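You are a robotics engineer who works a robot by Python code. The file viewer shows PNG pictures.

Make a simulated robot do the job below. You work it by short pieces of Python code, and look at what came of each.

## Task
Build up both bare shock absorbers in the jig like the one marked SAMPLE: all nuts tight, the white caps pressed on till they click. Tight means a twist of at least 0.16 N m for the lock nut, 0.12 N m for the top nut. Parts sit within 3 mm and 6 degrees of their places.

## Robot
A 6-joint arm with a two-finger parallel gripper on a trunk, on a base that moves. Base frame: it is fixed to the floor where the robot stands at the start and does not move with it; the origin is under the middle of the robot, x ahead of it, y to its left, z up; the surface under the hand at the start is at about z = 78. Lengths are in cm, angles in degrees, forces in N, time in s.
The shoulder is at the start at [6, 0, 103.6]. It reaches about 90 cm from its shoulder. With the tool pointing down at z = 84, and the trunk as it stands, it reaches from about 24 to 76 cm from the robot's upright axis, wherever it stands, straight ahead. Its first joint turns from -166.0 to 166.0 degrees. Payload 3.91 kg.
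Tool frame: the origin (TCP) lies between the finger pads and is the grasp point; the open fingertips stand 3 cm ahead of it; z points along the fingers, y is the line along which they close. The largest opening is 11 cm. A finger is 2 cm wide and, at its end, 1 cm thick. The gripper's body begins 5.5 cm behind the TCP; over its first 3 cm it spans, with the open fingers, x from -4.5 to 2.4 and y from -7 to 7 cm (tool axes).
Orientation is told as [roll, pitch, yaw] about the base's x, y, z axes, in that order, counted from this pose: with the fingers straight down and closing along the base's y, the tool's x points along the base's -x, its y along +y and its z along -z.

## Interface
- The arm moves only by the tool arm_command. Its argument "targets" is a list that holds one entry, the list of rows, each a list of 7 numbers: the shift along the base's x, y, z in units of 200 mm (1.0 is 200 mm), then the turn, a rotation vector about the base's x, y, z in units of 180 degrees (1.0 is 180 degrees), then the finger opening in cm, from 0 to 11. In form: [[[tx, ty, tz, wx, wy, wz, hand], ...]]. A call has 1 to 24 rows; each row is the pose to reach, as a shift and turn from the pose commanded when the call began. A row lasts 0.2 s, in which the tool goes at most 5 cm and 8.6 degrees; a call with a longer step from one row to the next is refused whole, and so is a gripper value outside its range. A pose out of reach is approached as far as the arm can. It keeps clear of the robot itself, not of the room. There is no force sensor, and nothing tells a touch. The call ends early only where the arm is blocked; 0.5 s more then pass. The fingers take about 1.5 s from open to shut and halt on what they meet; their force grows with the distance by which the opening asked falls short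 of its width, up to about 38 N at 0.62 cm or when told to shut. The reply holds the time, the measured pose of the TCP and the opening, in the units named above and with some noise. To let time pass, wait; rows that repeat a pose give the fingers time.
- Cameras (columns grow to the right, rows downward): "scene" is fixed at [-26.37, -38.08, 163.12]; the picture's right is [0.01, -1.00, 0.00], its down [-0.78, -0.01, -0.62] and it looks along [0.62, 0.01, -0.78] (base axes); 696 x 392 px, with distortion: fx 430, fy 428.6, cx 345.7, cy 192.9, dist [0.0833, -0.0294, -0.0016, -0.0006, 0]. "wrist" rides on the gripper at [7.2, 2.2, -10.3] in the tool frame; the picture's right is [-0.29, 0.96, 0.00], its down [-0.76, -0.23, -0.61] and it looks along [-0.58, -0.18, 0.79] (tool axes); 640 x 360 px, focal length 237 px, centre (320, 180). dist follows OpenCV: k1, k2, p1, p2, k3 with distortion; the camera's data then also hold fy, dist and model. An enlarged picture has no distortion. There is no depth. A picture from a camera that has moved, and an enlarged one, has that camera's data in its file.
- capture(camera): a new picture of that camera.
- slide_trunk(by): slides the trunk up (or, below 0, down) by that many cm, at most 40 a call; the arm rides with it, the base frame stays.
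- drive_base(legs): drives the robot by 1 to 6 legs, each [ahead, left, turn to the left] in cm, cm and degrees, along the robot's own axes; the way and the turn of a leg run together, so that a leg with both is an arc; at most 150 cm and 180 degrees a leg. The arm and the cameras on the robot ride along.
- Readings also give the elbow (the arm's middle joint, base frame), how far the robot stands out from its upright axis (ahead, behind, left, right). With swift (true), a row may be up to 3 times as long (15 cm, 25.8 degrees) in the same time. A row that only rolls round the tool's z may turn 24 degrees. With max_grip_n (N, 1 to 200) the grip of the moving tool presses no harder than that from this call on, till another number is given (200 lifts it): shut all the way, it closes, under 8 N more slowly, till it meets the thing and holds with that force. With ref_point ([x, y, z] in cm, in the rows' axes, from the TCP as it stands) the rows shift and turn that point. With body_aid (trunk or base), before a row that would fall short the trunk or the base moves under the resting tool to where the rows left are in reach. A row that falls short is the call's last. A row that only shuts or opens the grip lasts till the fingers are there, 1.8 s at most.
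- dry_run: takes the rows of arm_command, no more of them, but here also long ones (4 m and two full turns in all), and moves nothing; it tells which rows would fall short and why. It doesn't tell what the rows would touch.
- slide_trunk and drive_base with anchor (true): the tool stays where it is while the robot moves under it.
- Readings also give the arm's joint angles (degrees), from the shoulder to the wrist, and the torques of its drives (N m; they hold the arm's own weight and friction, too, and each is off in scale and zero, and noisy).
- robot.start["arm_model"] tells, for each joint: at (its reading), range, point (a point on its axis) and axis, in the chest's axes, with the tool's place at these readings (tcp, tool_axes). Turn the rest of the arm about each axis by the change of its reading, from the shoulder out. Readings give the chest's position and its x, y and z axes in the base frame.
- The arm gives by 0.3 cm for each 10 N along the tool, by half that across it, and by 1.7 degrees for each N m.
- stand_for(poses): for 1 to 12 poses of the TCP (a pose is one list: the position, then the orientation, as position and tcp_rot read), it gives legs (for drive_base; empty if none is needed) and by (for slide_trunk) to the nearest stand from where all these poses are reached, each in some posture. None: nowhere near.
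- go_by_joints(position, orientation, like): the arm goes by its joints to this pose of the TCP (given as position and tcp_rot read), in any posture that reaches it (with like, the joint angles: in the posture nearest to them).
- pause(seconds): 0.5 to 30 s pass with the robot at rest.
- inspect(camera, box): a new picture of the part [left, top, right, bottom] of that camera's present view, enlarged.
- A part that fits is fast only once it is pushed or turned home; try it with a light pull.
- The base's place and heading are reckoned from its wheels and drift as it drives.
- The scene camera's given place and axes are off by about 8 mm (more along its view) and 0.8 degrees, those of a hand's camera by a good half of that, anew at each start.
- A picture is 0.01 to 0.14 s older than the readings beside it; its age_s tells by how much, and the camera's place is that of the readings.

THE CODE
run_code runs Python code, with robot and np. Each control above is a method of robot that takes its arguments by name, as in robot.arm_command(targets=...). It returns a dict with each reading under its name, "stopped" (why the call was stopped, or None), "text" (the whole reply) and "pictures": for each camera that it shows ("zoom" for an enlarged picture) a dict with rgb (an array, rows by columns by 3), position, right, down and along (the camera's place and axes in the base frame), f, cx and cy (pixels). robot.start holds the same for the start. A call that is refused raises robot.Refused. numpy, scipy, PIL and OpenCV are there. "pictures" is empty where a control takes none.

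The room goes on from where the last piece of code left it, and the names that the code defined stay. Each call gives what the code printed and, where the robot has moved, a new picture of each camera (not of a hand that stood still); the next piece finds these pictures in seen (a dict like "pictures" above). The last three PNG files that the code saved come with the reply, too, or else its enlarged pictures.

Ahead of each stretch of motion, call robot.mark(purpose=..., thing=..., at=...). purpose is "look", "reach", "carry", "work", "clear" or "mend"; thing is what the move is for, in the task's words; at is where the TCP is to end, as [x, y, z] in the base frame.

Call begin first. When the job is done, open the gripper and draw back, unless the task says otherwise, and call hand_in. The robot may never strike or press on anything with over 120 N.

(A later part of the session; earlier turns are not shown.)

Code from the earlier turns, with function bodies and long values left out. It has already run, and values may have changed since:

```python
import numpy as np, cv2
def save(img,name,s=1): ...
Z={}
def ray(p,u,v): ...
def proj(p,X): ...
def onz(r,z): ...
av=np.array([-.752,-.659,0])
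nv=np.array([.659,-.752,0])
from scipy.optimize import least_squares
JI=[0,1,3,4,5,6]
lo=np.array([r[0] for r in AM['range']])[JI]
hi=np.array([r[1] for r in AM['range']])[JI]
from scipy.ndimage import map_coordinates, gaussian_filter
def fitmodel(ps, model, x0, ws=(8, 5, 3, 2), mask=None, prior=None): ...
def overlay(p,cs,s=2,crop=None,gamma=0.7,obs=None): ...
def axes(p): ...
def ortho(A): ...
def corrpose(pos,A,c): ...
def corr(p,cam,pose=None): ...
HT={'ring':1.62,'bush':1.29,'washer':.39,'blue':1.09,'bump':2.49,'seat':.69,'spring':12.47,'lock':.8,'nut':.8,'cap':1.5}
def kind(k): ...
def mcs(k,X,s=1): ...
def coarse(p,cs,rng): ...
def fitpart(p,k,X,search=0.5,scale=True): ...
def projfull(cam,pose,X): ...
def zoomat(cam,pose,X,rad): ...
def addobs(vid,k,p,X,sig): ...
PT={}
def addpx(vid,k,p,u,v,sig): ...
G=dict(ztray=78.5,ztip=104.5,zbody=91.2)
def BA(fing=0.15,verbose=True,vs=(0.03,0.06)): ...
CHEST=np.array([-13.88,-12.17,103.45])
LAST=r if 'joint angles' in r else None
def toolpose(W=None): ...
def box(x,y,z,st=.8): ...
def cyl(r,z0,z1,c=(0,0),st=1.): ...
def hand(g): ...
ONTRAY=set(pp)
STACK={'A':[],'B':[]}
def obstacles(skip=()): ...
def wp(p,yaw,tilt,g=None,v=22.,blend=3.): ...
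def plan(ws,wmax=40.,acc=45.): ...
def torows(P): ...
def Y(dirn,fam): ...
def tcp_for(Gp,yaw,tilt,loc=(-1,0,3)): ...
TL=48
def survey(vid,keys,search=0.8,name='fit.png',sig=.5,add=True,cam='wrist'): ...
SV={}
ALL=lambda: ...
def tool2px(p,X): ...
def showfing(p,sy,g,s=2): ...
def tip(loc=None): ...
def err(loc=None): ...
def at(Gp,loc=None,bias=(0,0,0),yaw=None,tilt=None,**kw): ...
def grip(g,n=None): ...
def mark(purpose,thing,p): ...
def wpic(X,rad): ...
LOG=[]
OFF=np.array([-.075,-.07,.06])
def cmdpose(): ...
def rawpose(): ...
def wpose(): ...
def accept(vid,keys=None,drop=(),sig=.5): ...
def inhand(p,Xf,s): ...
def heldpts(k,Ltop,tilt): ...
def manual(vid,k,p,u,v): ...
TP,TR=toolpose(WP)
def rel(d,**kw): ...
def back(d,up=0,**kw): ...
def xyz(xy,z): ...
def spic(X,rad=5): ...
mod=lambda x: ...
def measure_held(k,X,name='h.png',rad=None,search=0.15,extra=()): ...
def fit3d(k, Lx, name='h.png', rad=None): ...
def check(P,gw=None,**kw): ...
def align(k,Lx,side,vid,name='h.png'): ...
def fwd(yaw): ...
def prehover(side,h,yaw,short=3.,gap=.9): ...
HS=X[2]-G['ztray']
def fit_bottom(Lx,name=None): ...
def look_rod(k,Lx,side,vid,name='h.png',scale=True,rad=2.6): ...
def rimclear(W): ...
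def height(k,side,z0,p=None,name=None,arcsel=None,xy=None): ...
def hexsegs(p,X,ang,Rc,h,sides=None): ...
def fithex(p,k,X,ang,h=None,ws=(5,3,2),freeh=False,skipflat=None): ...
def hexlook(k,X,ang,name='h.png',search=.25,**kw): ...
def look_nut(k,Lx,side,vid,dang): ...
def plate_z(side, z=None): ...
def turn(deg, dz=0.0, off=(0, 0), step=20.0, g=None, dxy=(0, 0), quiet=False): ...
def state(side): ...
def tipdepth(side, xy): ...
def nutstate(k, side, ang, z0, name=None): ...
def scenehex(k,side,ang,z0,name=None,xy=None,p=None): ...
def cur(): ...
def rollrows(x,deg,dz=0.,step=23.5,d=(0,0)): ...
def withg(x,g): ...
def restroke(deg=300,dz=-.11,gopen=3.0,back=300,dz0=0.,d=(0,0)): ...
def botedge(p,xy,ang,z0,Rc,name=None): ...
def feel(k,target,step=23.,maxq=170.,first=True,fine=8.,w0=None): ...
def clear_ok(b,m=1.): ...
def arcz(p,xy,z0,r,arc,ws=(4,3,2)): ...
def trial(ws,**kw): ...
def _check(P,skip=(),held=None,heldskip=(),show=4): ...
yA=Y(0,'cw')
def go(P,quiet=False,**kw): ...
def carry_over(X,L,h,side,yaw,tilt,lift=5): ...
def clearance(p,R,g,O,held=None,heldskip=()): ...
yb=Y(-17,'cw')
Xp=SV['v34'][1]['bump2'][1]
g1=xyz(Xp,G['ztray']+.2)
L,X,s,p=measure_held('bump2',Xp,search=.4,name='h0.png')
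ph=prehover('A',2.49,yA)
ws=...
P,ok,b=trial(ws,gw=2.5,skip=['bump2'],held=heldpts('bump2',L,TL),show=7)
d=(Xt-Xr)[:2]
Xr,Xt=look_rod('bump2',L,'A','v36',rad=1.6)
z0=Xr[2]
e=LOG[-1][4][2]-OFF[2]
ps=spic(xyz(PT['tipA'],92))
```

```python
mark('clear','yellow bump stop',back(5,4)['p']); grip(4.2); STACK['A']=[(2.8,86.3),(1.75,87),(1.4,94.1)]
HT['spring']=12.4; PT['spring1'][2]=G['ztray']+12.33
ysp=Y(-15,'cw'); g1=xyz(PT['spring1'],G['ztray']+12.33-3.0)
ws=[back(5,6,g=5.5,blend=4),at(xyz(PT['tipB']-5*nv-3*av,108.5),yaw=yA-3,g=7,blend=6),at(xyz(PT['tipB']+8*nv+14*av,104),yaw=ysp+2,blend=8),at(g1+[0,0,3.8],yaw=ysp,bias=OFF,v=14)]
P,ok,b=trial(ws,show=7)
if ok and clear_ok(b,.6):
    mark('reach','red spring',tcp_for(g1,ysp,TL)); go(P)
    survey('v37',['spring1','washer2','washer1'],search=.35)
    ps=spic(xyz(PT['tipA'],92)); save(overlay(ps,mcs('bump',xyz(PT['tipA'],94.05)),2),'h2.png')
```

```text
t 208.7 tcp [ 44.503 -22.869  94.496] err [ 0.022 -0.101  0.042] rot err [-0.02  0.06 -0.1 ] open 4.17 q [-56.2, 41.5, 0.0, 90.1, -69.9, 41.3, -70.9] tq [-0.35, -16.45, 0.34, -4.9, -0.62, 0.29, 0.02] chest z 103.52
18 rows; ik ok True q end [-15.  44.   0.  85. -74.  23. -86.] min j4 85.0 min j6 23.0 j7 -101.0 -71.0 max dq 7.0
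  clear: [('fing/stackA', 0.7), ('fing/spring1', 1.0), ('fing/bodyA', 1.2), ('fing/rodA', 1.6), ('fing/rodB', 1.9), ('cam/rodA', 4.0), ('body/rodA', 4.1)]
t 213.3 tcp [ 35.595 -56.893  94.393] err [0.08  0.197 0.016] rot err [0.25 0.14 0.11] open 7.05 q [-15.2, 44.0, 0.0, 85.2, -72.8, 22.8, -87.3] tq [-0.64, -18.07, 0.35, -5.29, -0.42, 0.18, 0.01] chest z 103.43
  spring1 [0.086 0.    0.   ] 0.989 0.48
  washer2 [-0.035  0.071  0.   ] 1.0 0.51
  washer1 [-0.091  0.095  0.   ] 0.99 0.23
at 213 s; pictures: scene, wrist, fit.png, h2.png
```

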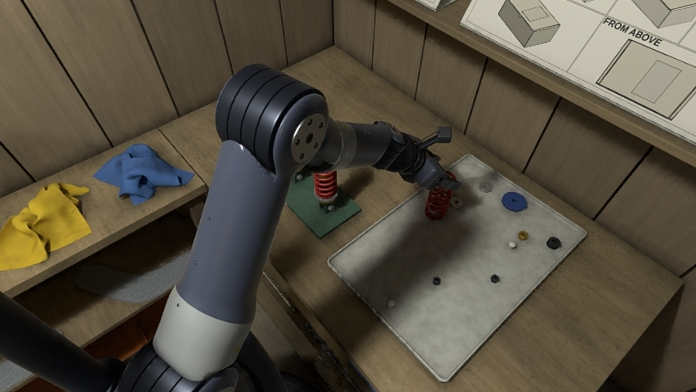

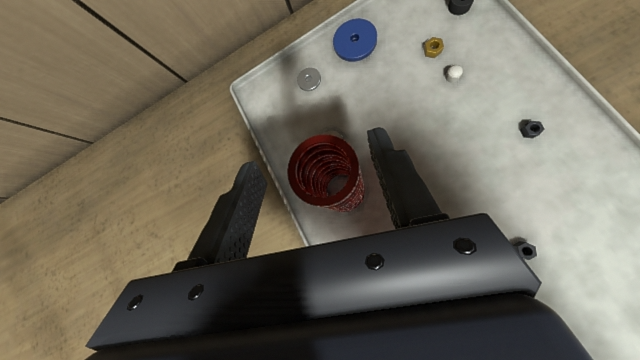

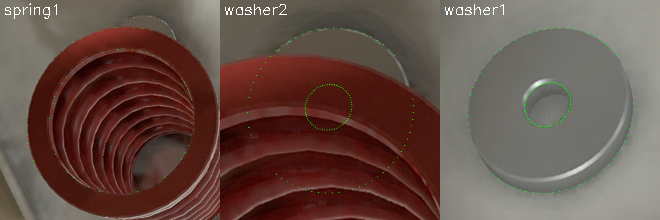

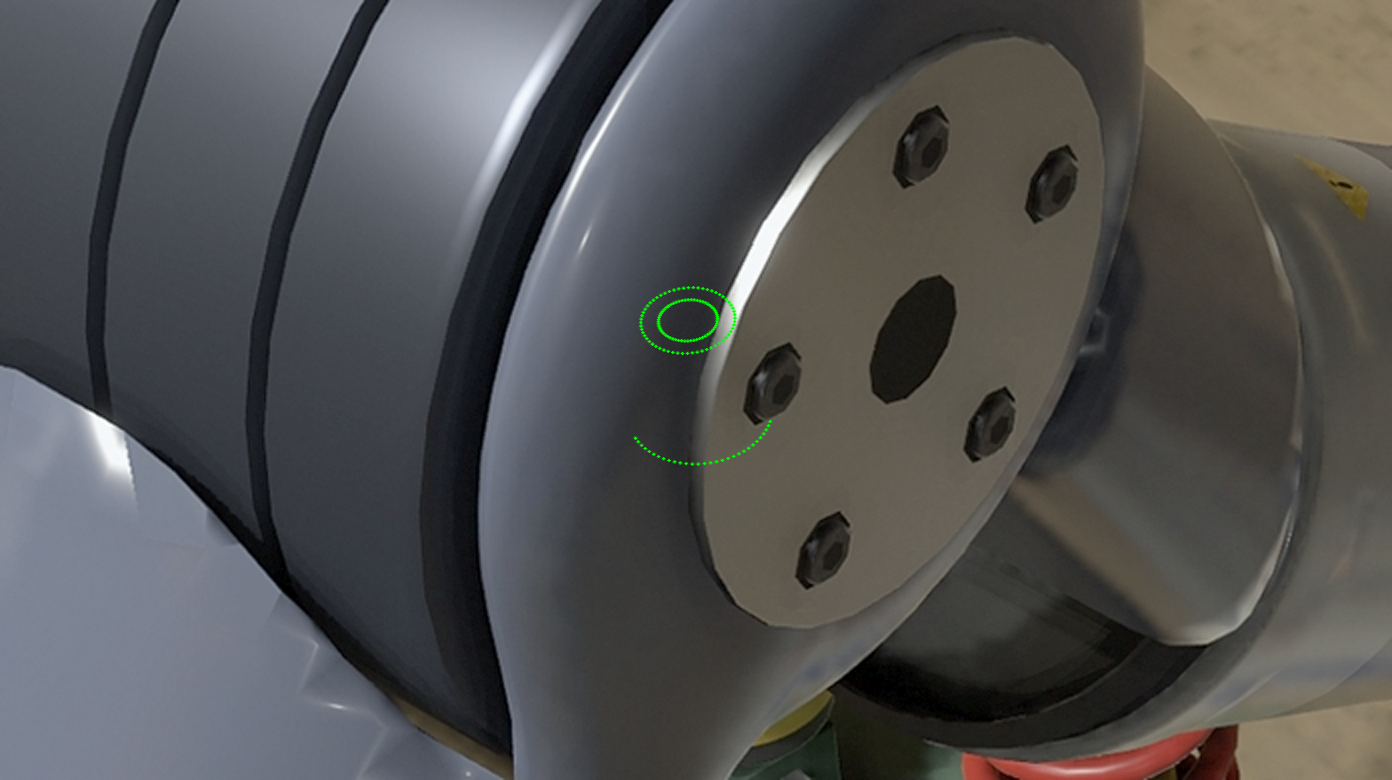

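```python
a=robot.capture(camera='scene')['pictures']['scene']; b=robot.capture(camera='wrist')['pictures']['wrist']
from PIL import Image
Image.fromarray(a['rgb']).resize((1392,784),Image.LANCZOS).save('sc.png'); Image.fromarray(b['rgb']).resize((1280,720),Image.LANCZOS).save('wr.png')
```

```text
at 213 s; pictures: sc.png, wr.png
```

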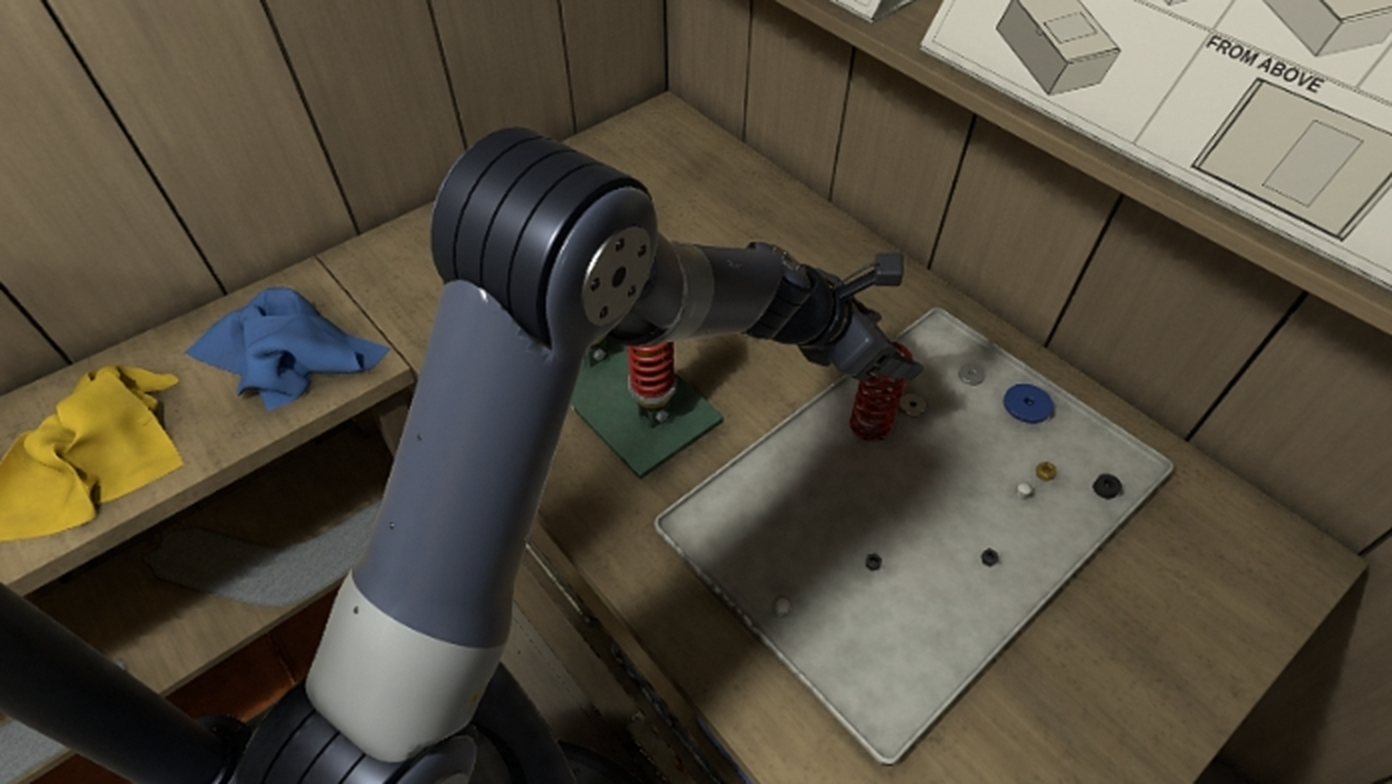

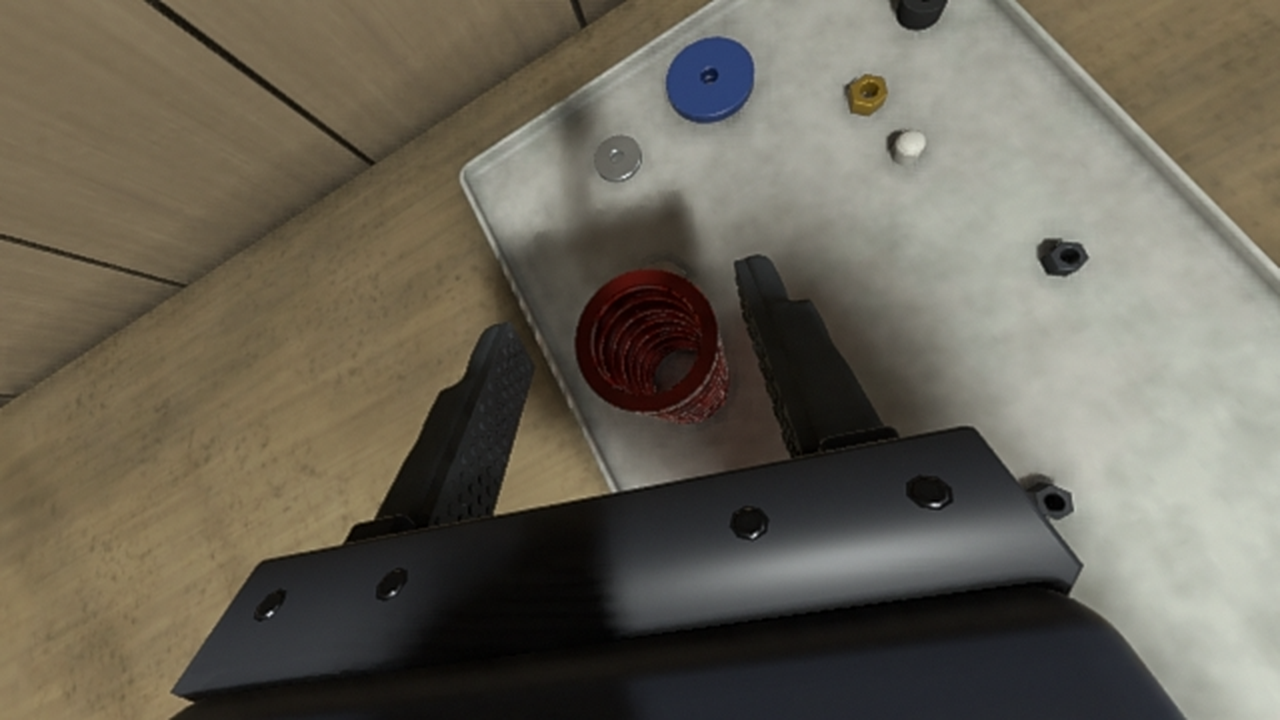

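```python
import linecache
ks=[k for k in linecache.cache if k.startswith('<')]
print(len(ks),ks[:3],ks[-5:])
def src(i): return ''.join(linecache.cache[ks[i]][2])
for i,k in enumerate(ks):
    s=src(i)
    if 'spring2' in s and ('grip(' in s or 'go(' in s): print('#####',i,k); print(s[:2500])
```

```text
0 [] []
at 213 s; pictures: none, as the robot has not moved
```

```python
fn=at.__code__.co_filename; print(fn, look_rod.__code__.co_filename, carry_over.__code__.co_filename)
ks=[k for k in linecache.cache if k[:5]==fn[:5]]; print(len(ks),ks[-3:])
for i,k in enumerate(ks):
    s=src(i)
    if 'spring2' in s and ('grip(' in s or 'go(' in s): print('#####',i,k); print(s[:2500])
```

```text
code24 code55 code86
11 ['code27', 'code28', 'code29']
at 213 s; pictures: none, as the robot has not moved
```

```python
ks=sorted([k for k in linecache.cache if k.startswith('code') and k[4:].isdigit()],key=lambda k:int(k[4:]))
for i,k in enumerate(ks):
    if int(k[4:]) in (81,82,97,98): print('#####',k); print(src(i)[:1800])
p,Xf,s,_=SV['v37'][1]['spring1']; print(Xf,s,PT['spring1'],err(),LOG[-1], LAST['joint angles'],LAST['joint torques'],CHEST)
print(JI,lo,hi)
```

```text
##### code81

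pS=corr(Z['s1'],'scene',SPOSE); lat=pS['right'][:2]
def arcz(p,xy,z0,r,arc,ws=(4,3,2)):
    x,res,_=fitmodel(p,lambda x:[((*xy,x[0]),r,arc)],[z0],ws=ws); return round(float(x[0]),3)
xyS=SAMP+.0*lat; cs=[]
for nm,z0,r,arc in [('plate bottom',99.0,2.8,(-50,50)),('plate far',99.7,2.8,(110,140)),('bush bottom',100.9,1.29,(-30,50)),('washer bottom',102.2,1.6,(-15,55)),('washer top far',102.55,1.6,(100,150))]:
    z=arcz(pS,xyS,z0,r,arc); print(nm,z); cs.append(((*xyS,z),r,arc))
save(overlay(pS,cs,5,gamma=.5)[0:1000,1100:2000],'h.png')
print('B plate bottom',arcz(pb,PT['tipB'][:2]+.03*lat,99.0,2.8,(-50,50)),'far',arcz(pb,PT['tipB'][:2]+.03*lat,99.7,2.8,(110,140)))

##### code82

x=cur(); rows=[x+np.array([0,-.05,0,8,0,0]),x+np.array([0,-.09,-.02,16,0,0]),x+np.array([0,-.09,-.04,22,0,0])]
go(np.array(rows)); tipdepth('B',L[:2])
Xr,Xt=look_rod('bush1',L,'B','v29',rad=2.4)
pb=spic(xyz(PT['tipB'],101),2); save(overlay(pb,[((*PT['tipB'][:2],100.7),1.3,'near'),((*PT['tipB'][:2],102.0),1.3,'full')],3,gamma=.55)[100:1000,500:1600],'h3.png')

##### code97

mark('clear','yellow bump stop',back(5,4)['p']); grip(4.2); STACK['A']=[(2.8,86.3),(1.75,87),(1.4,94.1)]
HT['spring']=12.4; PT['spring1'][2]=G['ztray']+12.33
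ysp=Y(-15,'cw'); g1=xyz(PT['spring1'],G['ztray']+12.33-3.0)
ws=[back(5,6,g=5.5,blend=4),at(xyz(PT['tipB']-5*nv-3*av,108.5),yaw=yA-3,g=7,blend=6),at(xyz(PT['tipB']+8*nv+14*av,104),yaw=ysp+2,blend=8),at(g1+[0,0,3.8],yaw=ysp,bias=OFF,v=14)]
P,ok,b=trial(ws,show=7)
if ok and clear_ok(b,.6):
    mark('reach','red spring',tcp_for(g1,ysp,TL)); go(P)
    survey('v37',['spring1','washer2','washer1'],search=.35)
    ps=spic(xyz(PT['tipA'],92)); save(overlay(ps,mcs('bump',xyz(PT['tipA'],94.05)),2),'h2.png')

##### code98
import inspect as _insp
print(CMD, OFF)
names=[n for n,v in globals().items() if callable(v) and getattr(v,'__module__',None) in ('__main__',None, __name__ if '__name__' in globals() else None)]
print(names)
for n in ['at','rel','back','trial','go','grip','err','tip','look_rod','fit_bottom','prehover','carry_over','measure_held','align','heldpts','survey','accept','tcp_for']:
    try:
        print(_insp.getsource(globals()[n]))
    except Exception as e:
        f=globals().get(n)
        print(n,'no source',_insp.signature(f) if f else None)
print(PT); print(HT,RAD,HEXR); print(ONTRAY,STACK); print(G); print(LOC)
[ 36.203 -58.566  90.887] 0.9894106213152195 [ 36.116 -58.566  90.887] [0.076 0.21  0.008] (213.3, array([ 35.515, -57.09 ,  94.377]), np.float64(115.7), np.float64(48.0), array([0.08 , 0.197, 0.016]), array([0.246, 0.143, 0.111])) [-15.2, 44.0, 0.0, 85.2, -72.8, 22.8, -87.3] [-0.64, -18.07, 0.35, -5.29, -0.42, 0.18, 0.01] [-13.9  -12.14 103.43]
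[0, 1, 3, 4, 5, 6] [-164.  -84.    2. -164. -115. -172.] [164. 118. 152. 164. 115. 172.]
at 213 s; pictures: none, as the robot has not moved
```

```python
Xp=SV['v37'][1]['spring1'][1]; g1=xyz(Xp,Xp[2]-3.0)
go(plan([at(g1,bias=(err()+OFF)/2,v=8)])); print('corner',tip()-g1)
grip(0,15)
L,X,s,p=measure_held('spring1',Xp,search=.3,name='h0.png'); print('part-corner',X-tip())
Xb0=fit_bottom(L,'h1.png'); Lb0=TR.T@(Xb0-TP)
hov=xyz(PT['tipA'],G['ztip']+HS+1.2); low=xyz(PT['tipA']+[0,-.08,0],95+HS)
ws=[at(X+[0,0,8],L,v=16,blend=5),at(xyz(PT['tipB']+9*nv+13*av,hov[2]-1.5),L,yaw=yA-12,v=22,blend=8),at(xyz(PT['tipB']+4*nv+1*av,hov[2]+1.5),L,yaw=yA-4,v=22,blend=5),at(hov+[0,0,.8],L,yaw=yA,bias=OFF,v=14,blend=1.2),at(low,L,yaw=yA,bias=OFF,v=11)]
P=plan(ws,acc=35); ok,b=check(P,gw=5.05,skip=['spring1'],held=heldpts('spring1',L,TL),show=9)
```

```text
t 214.6 tcp [ 35.462 -57.28   90.601] err [-0.063 -0.049 -0.002] rot err [0.17 0.08 0.03] open 7.05 q [-14.8, 48.4, 0.0, 85.7, -84.7, 21.6, -74.7] tq [-0.91, -18.16, 0.43, -5.22, -0.25, 0.38, -0.06] chest z 103.43
corner [-0.067 -0.111 -0.041]
t 216.1 tcp [ 35.511 -57.276  90.609] err [-0.014 -0.045  0.006] rot err [0.02 0.01 0.07] open 4.99 q [-14.9, 48.4, 0.0, 85.8, -85.4, 21.7, -74.1] tq [0.09, -18.59, 0.34, -4.82, -0.32, 0.36, -0.02] chest z 103.43
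spring1 held: in tool [1.291 0.014 1.018] world [ 36.204 -58.741  90.887] scale 0.999 res 0.4
part-corner [ 0.015 -0.062  3.029]
bottom - top [ 0.064 -0.116] 0.47
23 rows; ik ok True q end [-56.  29.   0.  84. -54.  50. -94.] min j4 73.0 min j6 22.0 j7 -122.0 -74.0 max dq 10.0
  clear: [('held/tray', 0.6), ('held/stackA', 1.4), ('held/washer2', 1.8), ('fing/rodA', 2.0), ('held/rodA', 2.0), ('held/rodB', 2.3), ('held/bodyA', 3.6), ('held/stackB', 4.9), ('forearm/stackB', 5.3)]
at 216 s; pictures: scene, wrist, h0.png, h1.png
```

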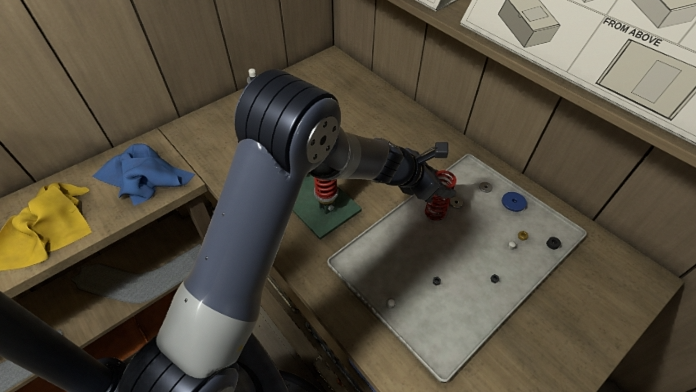

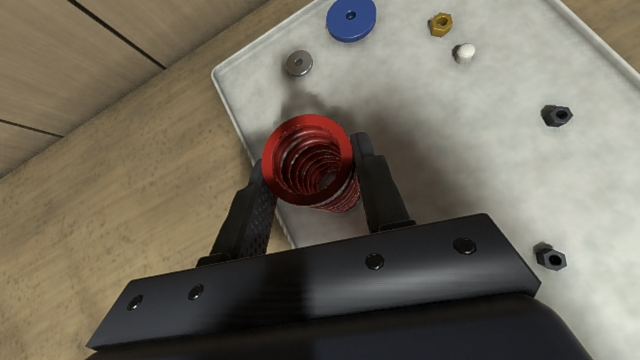

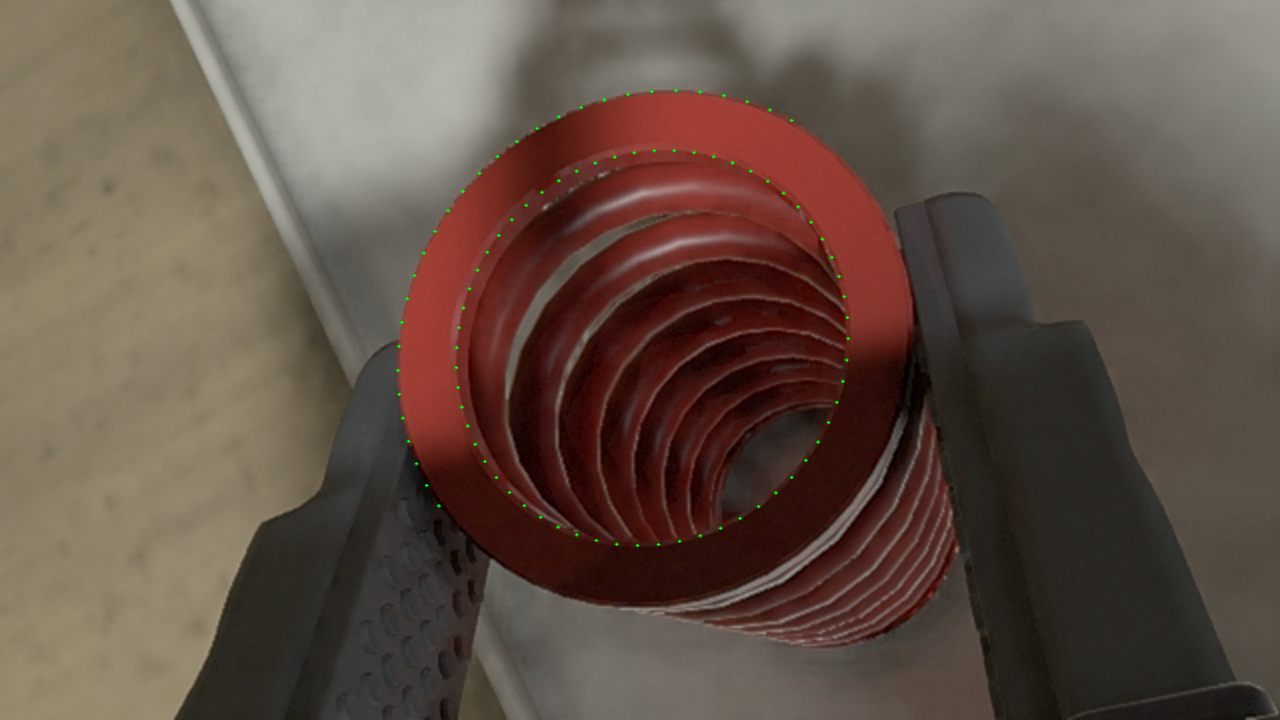

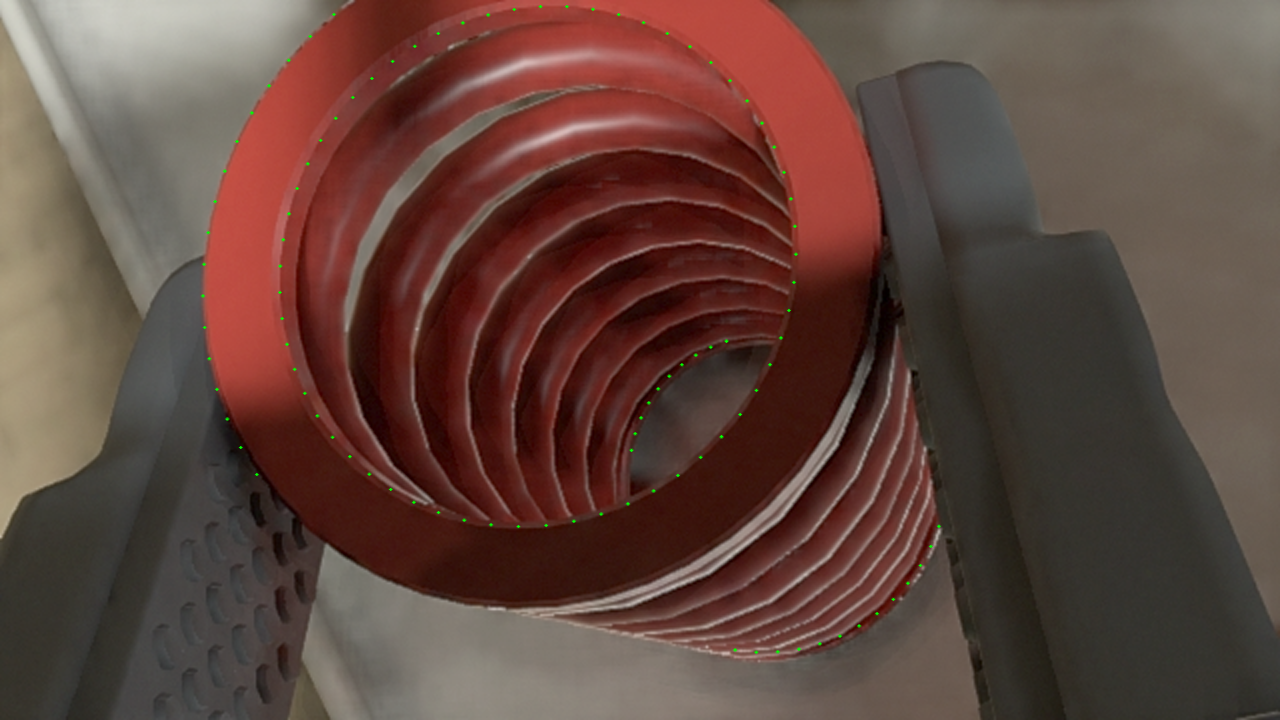

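```python
mark('carry','red spring',at(xyz(PT['tipA'],86.3+HS),L,yaw=yA)['p']); go(P); ONTRAY.discard('spring1')
Xr,Xt=look_rod('spring1',L,'A','v38'); Xb=fit_bottom(L,'h2.png'); print('bottom shift in hand',Xb-tip(Lb0),'bottom',Xb,'top',Xr)
```

```text
t 221.0 tcp [ 44.381 -22.834 106.991] err [-0.043 -0.04   0.019] rot err [-0.09 -0.16 -0.09] open 4.99 q [-56.4, 29.1, 0.0, 84.4, -54.3, 49.9, -93.0] tq [-1.01, -15.59, 0.47, -7.51, -1.06, 0.03, 0.01] chest z 103.64
  tipA [ 0.138 -0.143  0.   ] 1.007 0.4
held shift [ 0.021 -0.002  0.   ] scale 0.995 0.26 tip [ 45.533 -24.165 104.643] tip-held [ 0.087 -0.089 -2.631] by scale [ 0.042 -0.077 -2.491]
bottom - top [0.141 0.036] 0.59
bottom shift in hand [ 0.012  0.154 -0.001] bottom [ 45.566 -24.037  94.964] top [ 45.446 -24.075 107.274]
at 221 s; pictures: scene, wrist, h.png, h2.png
```

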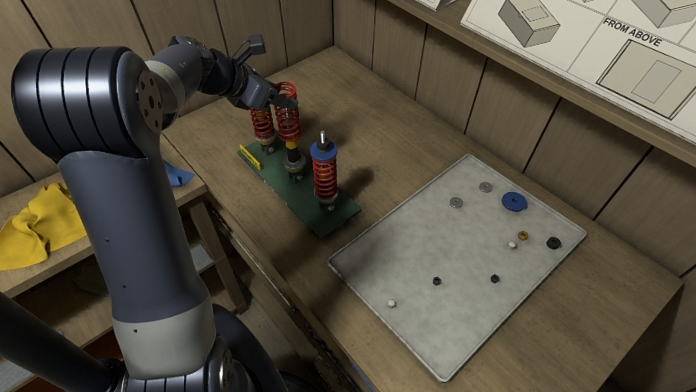

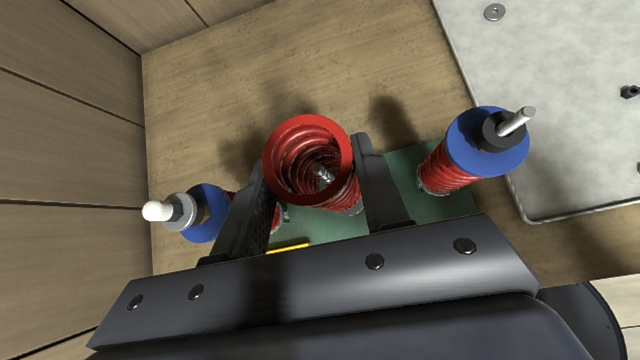

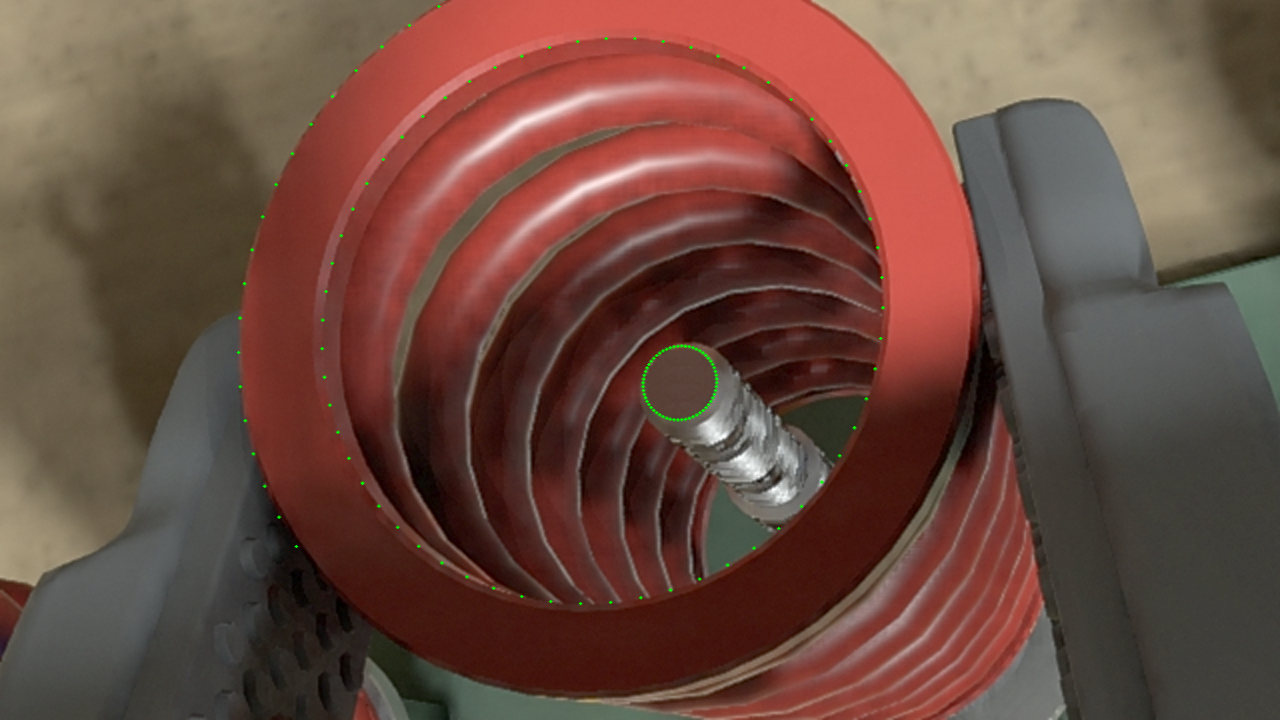

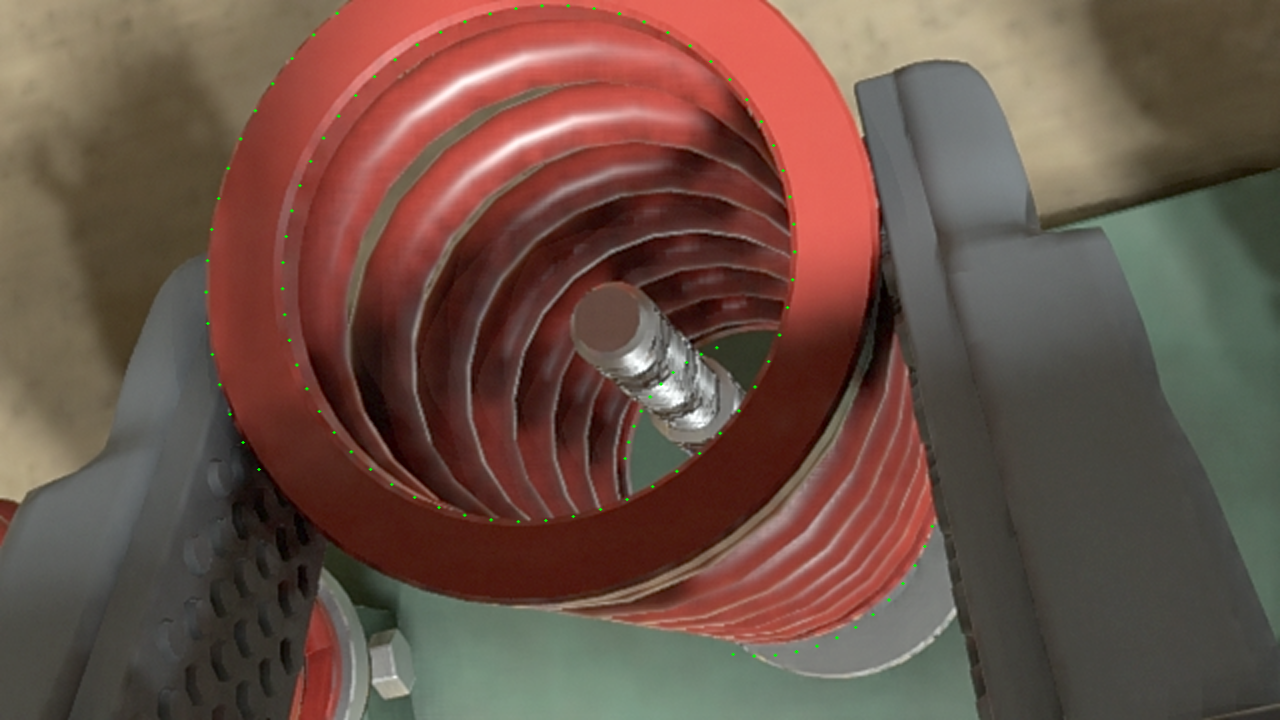

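```python
def fit_bottom2(Lx,x0,name=None):
    Xb=tip(Lx)-[0,0,HS]; p=wpic(Xb,3.2)
    mod=lambda x:[((x[0],x[1],Xb[2]+.02),2.55,(-50,25)),((x[0],x[1],Xb[2]+.05),1.92,(125,150)),((x[0],x[1],Xb[2]+.05),1.92,(192,215))]
    x,res,_=fitmodel(p,mod,Xb[:2]+x0,ws=(8,5,3)); print('bottom - top',x-Xb[:2],round(res,2))
    if name: save(overlay(p,mod(x),2),name)
    return xyz(x,Xb[2])
Xb=fit_bottom2(L,(np.array([.14,.03,0])+.22*fwd(yA))[:2],'h2.png'); print(Xb, 'fwd',fwd(yA))
ps=spic(xyz(PT['tipA'],96),4); save(overlay(ps,[((*PT['tipA'][:2],95),2.55,'near')]+mcs('bump',xyz(PT['tipA'],94.05)),2),'h3.png')
p=wpic(xyz(PT['tipA'],86.3),3.5); x,res,_=fitmodel(p,lambda x:[((x[0],x[1],85.65),2.8,(-60,30))],PT['tipA'][:2],ws=(8,5,3)); print('seat',x,res); save(overlay(p,[((x[0],x[1],85.65),2.8,(-60,30))],2),'h1.png')
```

```text
bottom - top [ 0.329 -0.107] 0.84
[ 45.754 -24.18   94.964] fwd [ 0.652 -0.758  0.   ]
seat [ 45.493 -24.331] 0.8375987437335574
at 221 s; pictures: h2.png, h3.png, h1.png
```

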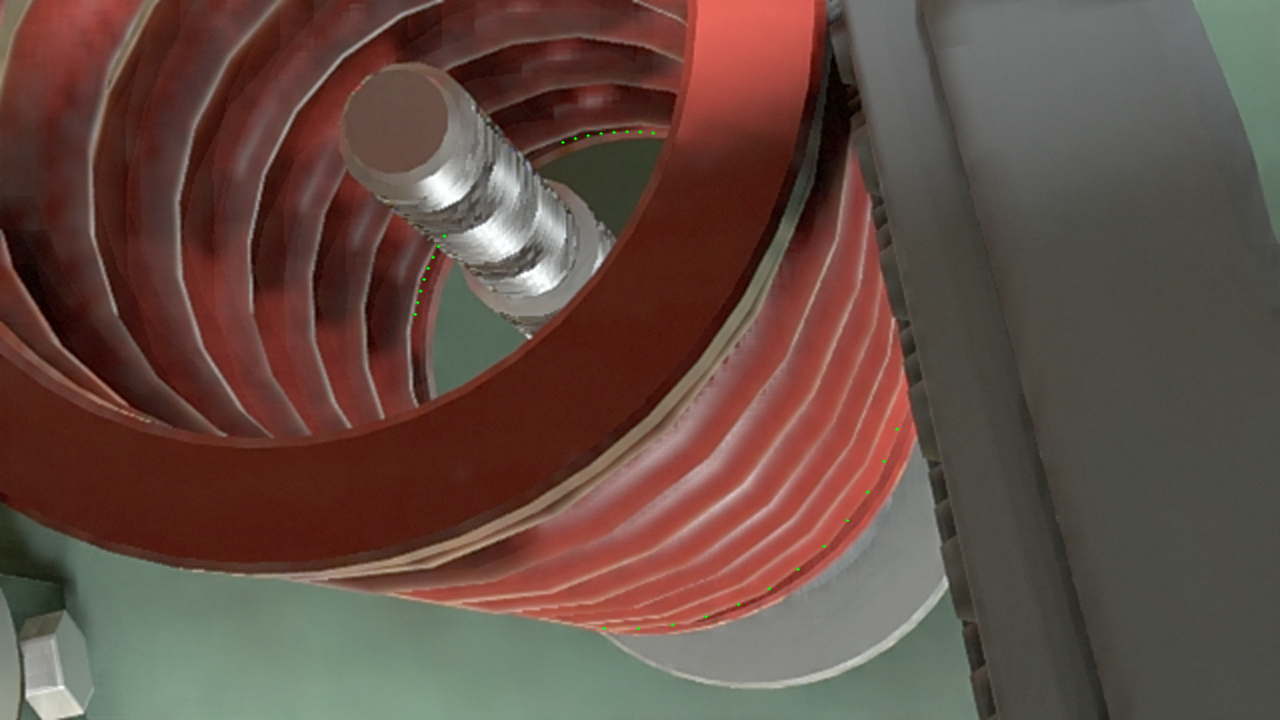

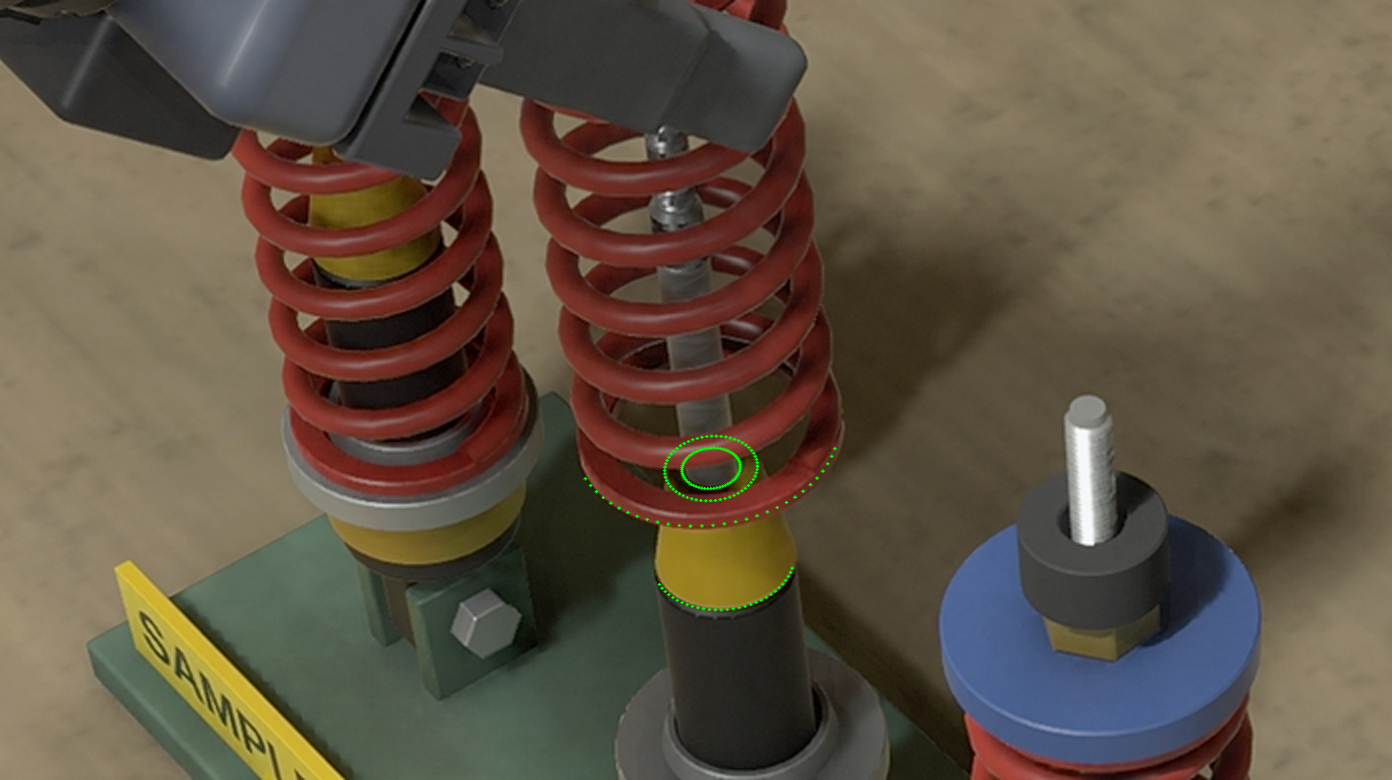

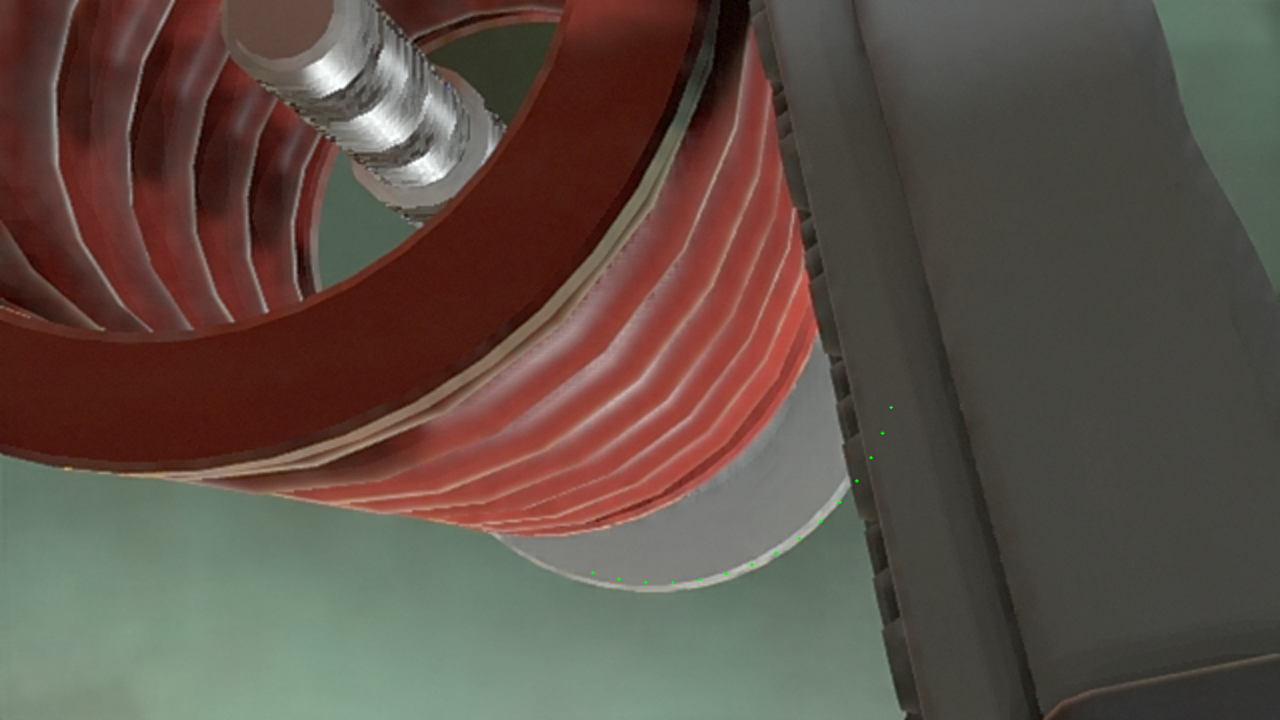

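```python
Xb=tip(L)-[0,0,HS]; p=wpic(Xb,3.2)
f=p['rgb'].astype(float); red=gaussian_filter((f[...,0]-f[...,1])/(f.sum(2)+20),.7)
from scipy.ndimage import map_coordinates
def snap(uv,c):
    uv=np.array(uv)/2.; d=uv-c; d/=np.linalg.norm(d); t=np.linspace(-5,5,101); v=map_coordinates(red,[(uv[1]+t*d[1]-.5),(uv[0]+t*d[0]-.5)],order=1); return uv+d*t[np.abs(np.gradient(v)).argmax()]
c=proj(p,Xb)
inn=[snap(u,c) for u in [(650,138),(600,141),(565,153),(445,270),(433,330),(433,385)]]; out=[snap(u,c) for u in [(912,448),(880,510),(830,563),(770,603),(700,629)]]
A_=np.array([onz(ray(p,*u),Xb[2]+.03)[:2] for u in inn]); B_=np.array([onz(ray(p,*u),Xb[2]+.03)[:2] for u in out])
s=least_squares(lambda x:np.r_[np.linalg.norm(A_-x[:2],axis=1)-1.92*x[2],np.linalg.norm(B_-x[:2],axis=1)-2.55*x[2]],[*Xb[:2],1]); print(s.x,s.fun.round(2),'top',tip(L))
C_=np.array([onz(ray(p,u/2,v/2),86.28)[:2] for u,v in [(600,632),(660,662),(720,682),(780,684),(850,662),(910,620),(940,585)]])
s2=least_squares(lambda x:np.linalg.norm(C_-x[:2],axis=1)-2.77*.992,Xb[:2]); print('seat',s2.x,s2.fun.round(2))
```

```text
[ 45.607 -24.212   1.005] [-0.04  0.08 -0.04 -0.05  0.02  0.03  0.    0.    0.01 -0.01 -0.01] top [ 45.425 -24.073 107.274]
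seat [ 45.535 -24.173] [ 0.03 -0.04 -0.    0.02  0.   -0.    0.  ]
at 221 s; pictures: 608_zoom.png
```

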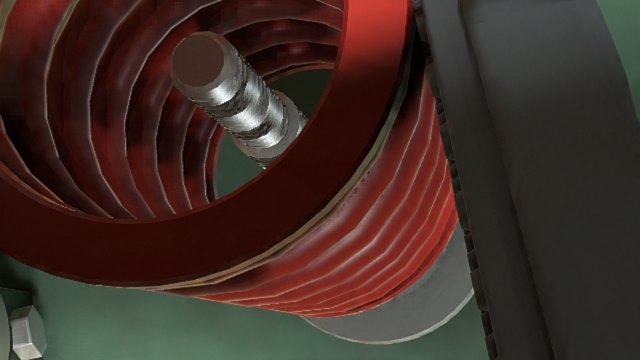

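```python
L=TR.T@(Xr-TP)
d=np.array([-.05,.03]); dz=86.3+HS+.12-Xr[2]; print(dz)
go(plan([rel([*d,-1],v=6,blend=.4),rel([*d,dz+1.4],v=9,blend=.3),rel([*d,dz],v=2.5)]))
Xf,s,p=fit3d('spring1',L,name='h.png'); print(Xf, LOG[-1][4])
ps=spic(xyz(PT['tipA'],88),4); save(overlay(ps,[((*PT['tipA'][:2],86.3),2.55,'near')],2),'h3.png')
```

```text
-8.54354273983246
t 222.9 tcp [ 44.321 -22.785  98.532] err [-0.053 -0.021  0.103] rot err [-0.2  -0.13 -0.01] open 4.99 q [-56.5, 36.7, 0.0, 89.5, -64.9, 43.5, -77.8] tq [-1.26, -13.83, 0.3, -4.78, -0.29, 0.05, 0.08] chest z 103.65
spring1 shift in hand [ 0.001 -0.004  0.   ] scale 0.995 res 0.29
[ 45.388 -24.028  98.817] [-0.035  0.019  0.138]
at 223 s; pictures: scene, wrist, h.png, h3.png
```

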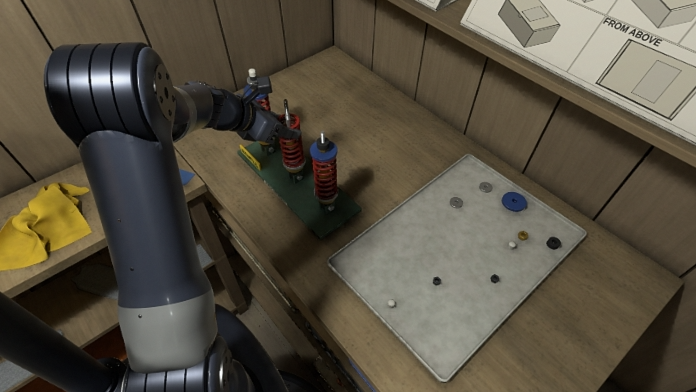

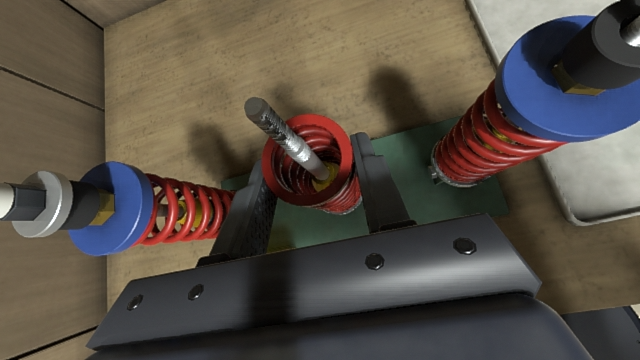

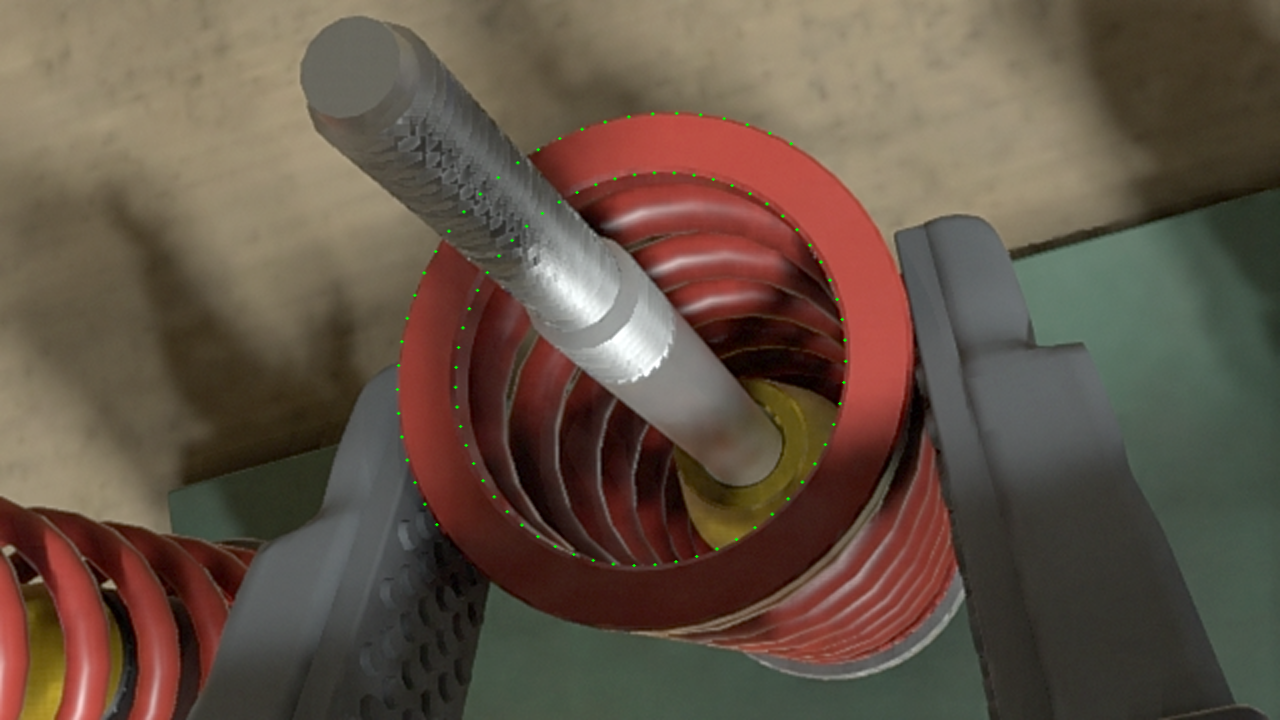

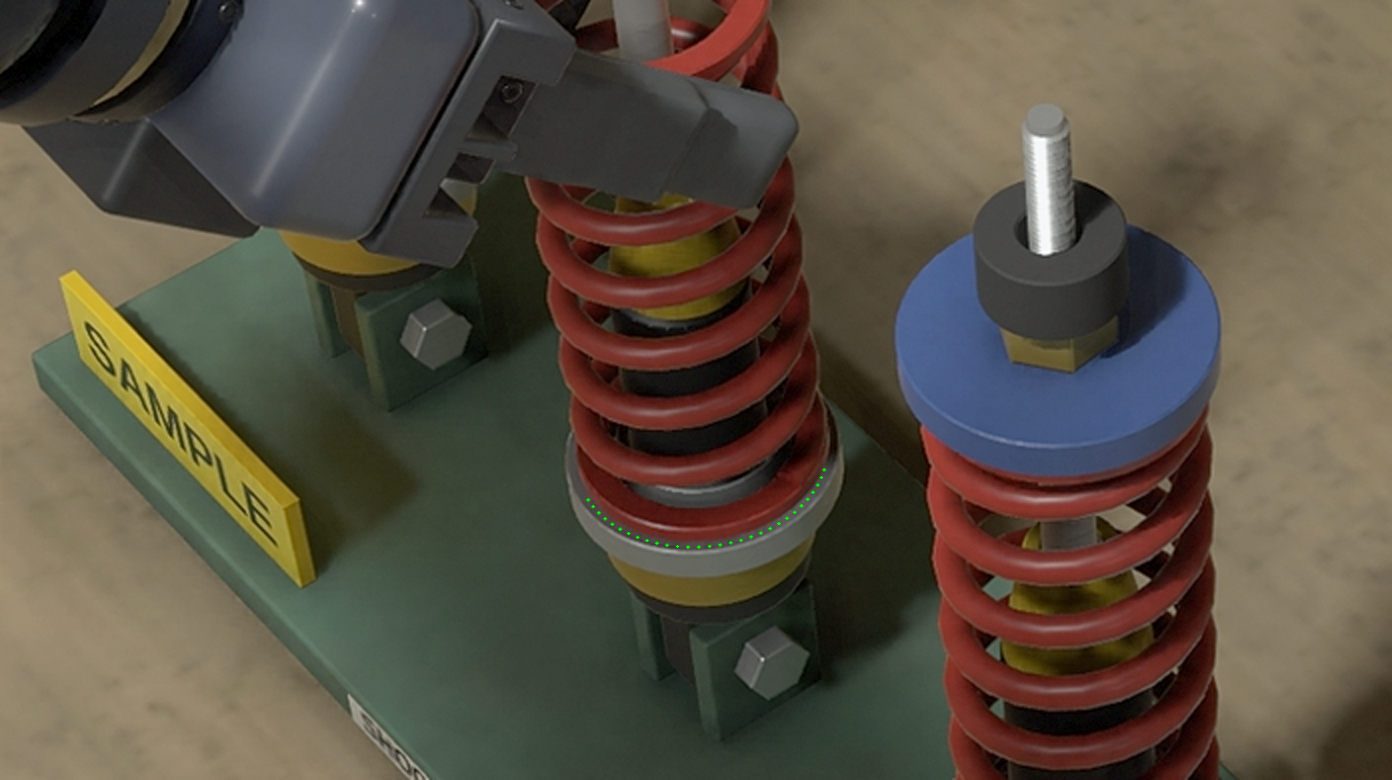

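```python
mark('clear','red spring',back(6,4)['p']); grip(6.8); STACK['A']=[(2.8,86.3),(2.6,98.9)]
g1=xyz(PT['blue2'],G['ztray']+.15)
for dn,tl in ((-19,48),(-22,44),(-24,40)):
    yb=Y(dn,'cw')
    ws=[back(6.5,4.5,g=6.8,blend=4),at(xyz(PT['tipB']-5*nv-3*av,109.5),yaw=yA-3,blend=6),at(xyz(PT['tipB']+10*nv+14*av,104),yaw=yA-14,tilt=tl,blend=8),at(g1+[0,0,11]-8*fwd(yb),yaw=yb,tilt=tl,blend=7),at(g1+[0,0,3.0],yaw=yb,tilt=tl,bias=OFF,v=14,blend=.1),at(g1,yaw=yb,tilt=tl,bias=OFF,v=14)]
    P,ok,b=trial(ws,skip=['blue2'],show=8)
```

```text
t 224.5 tcp [ 44.328 -22.88   98.484] err [-0.045 -0.116  0.056] rot err [ 0.15 -0.06  0.01] open 6.74 q [-56.2, 36.8, 0.0, 89.5, -64.6, 43.0, -78.0] tq [0.04, -15.3, 0.45, -5.05, -0.69, 0.15, 0.01] chest z 103.64
23 rows; ik ok True q end [  -3.   78.    0.   42.  -49.   21. -118.] min j4 42.0 min j6 21.0 j7 -121.0 -78.0 max dq 6.0
  clear: [('fing/tray', 0.1), ('fing/stackA', 0.8), ('fing/washer1', 1.7), ('fing/rim', 1.9), ('fing/rodA', 2.9), ('fing/rodB', 3.1), ('fing/lock2', 3.1), ('body/tray', 3.2)]
23 rows; ik ok True q end [  -3.   79.    0.   37.  -38.   28. -126.] min j4 37.0 min j6 28.0 j7 -128.0 -78.0 max dq 7.0
  clear: [('fing/tray', 0.1), ('fing/stackA', 0.8), ('fing/rim', 1.6), ('fing/washer1', 1.9), ('fing/rodA', 2.9), ('fing/rodB', 3.0), ('fing/lock2', 3.2), ('body/tray', 3.8)]
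24 rows; ik ok True q end [  -3.   80.    0.   32.  -31.   35. -133.] min j4 32.0 min j6 32.0 j7 -134.0 -78.0 max dq 7.0
  clear: [('fing/tray', 0.1), ('fing/stackA', 0.8), ('fing/rim', 1.4), ('fing/washer1', 2.1), ('fing/rodB', 2.7), ('fing/rodA', 2.9), ('fing/lock2', 3.3), ('body/rodA', 4.3)]
at 224 s; pictures: scene, wrist
```

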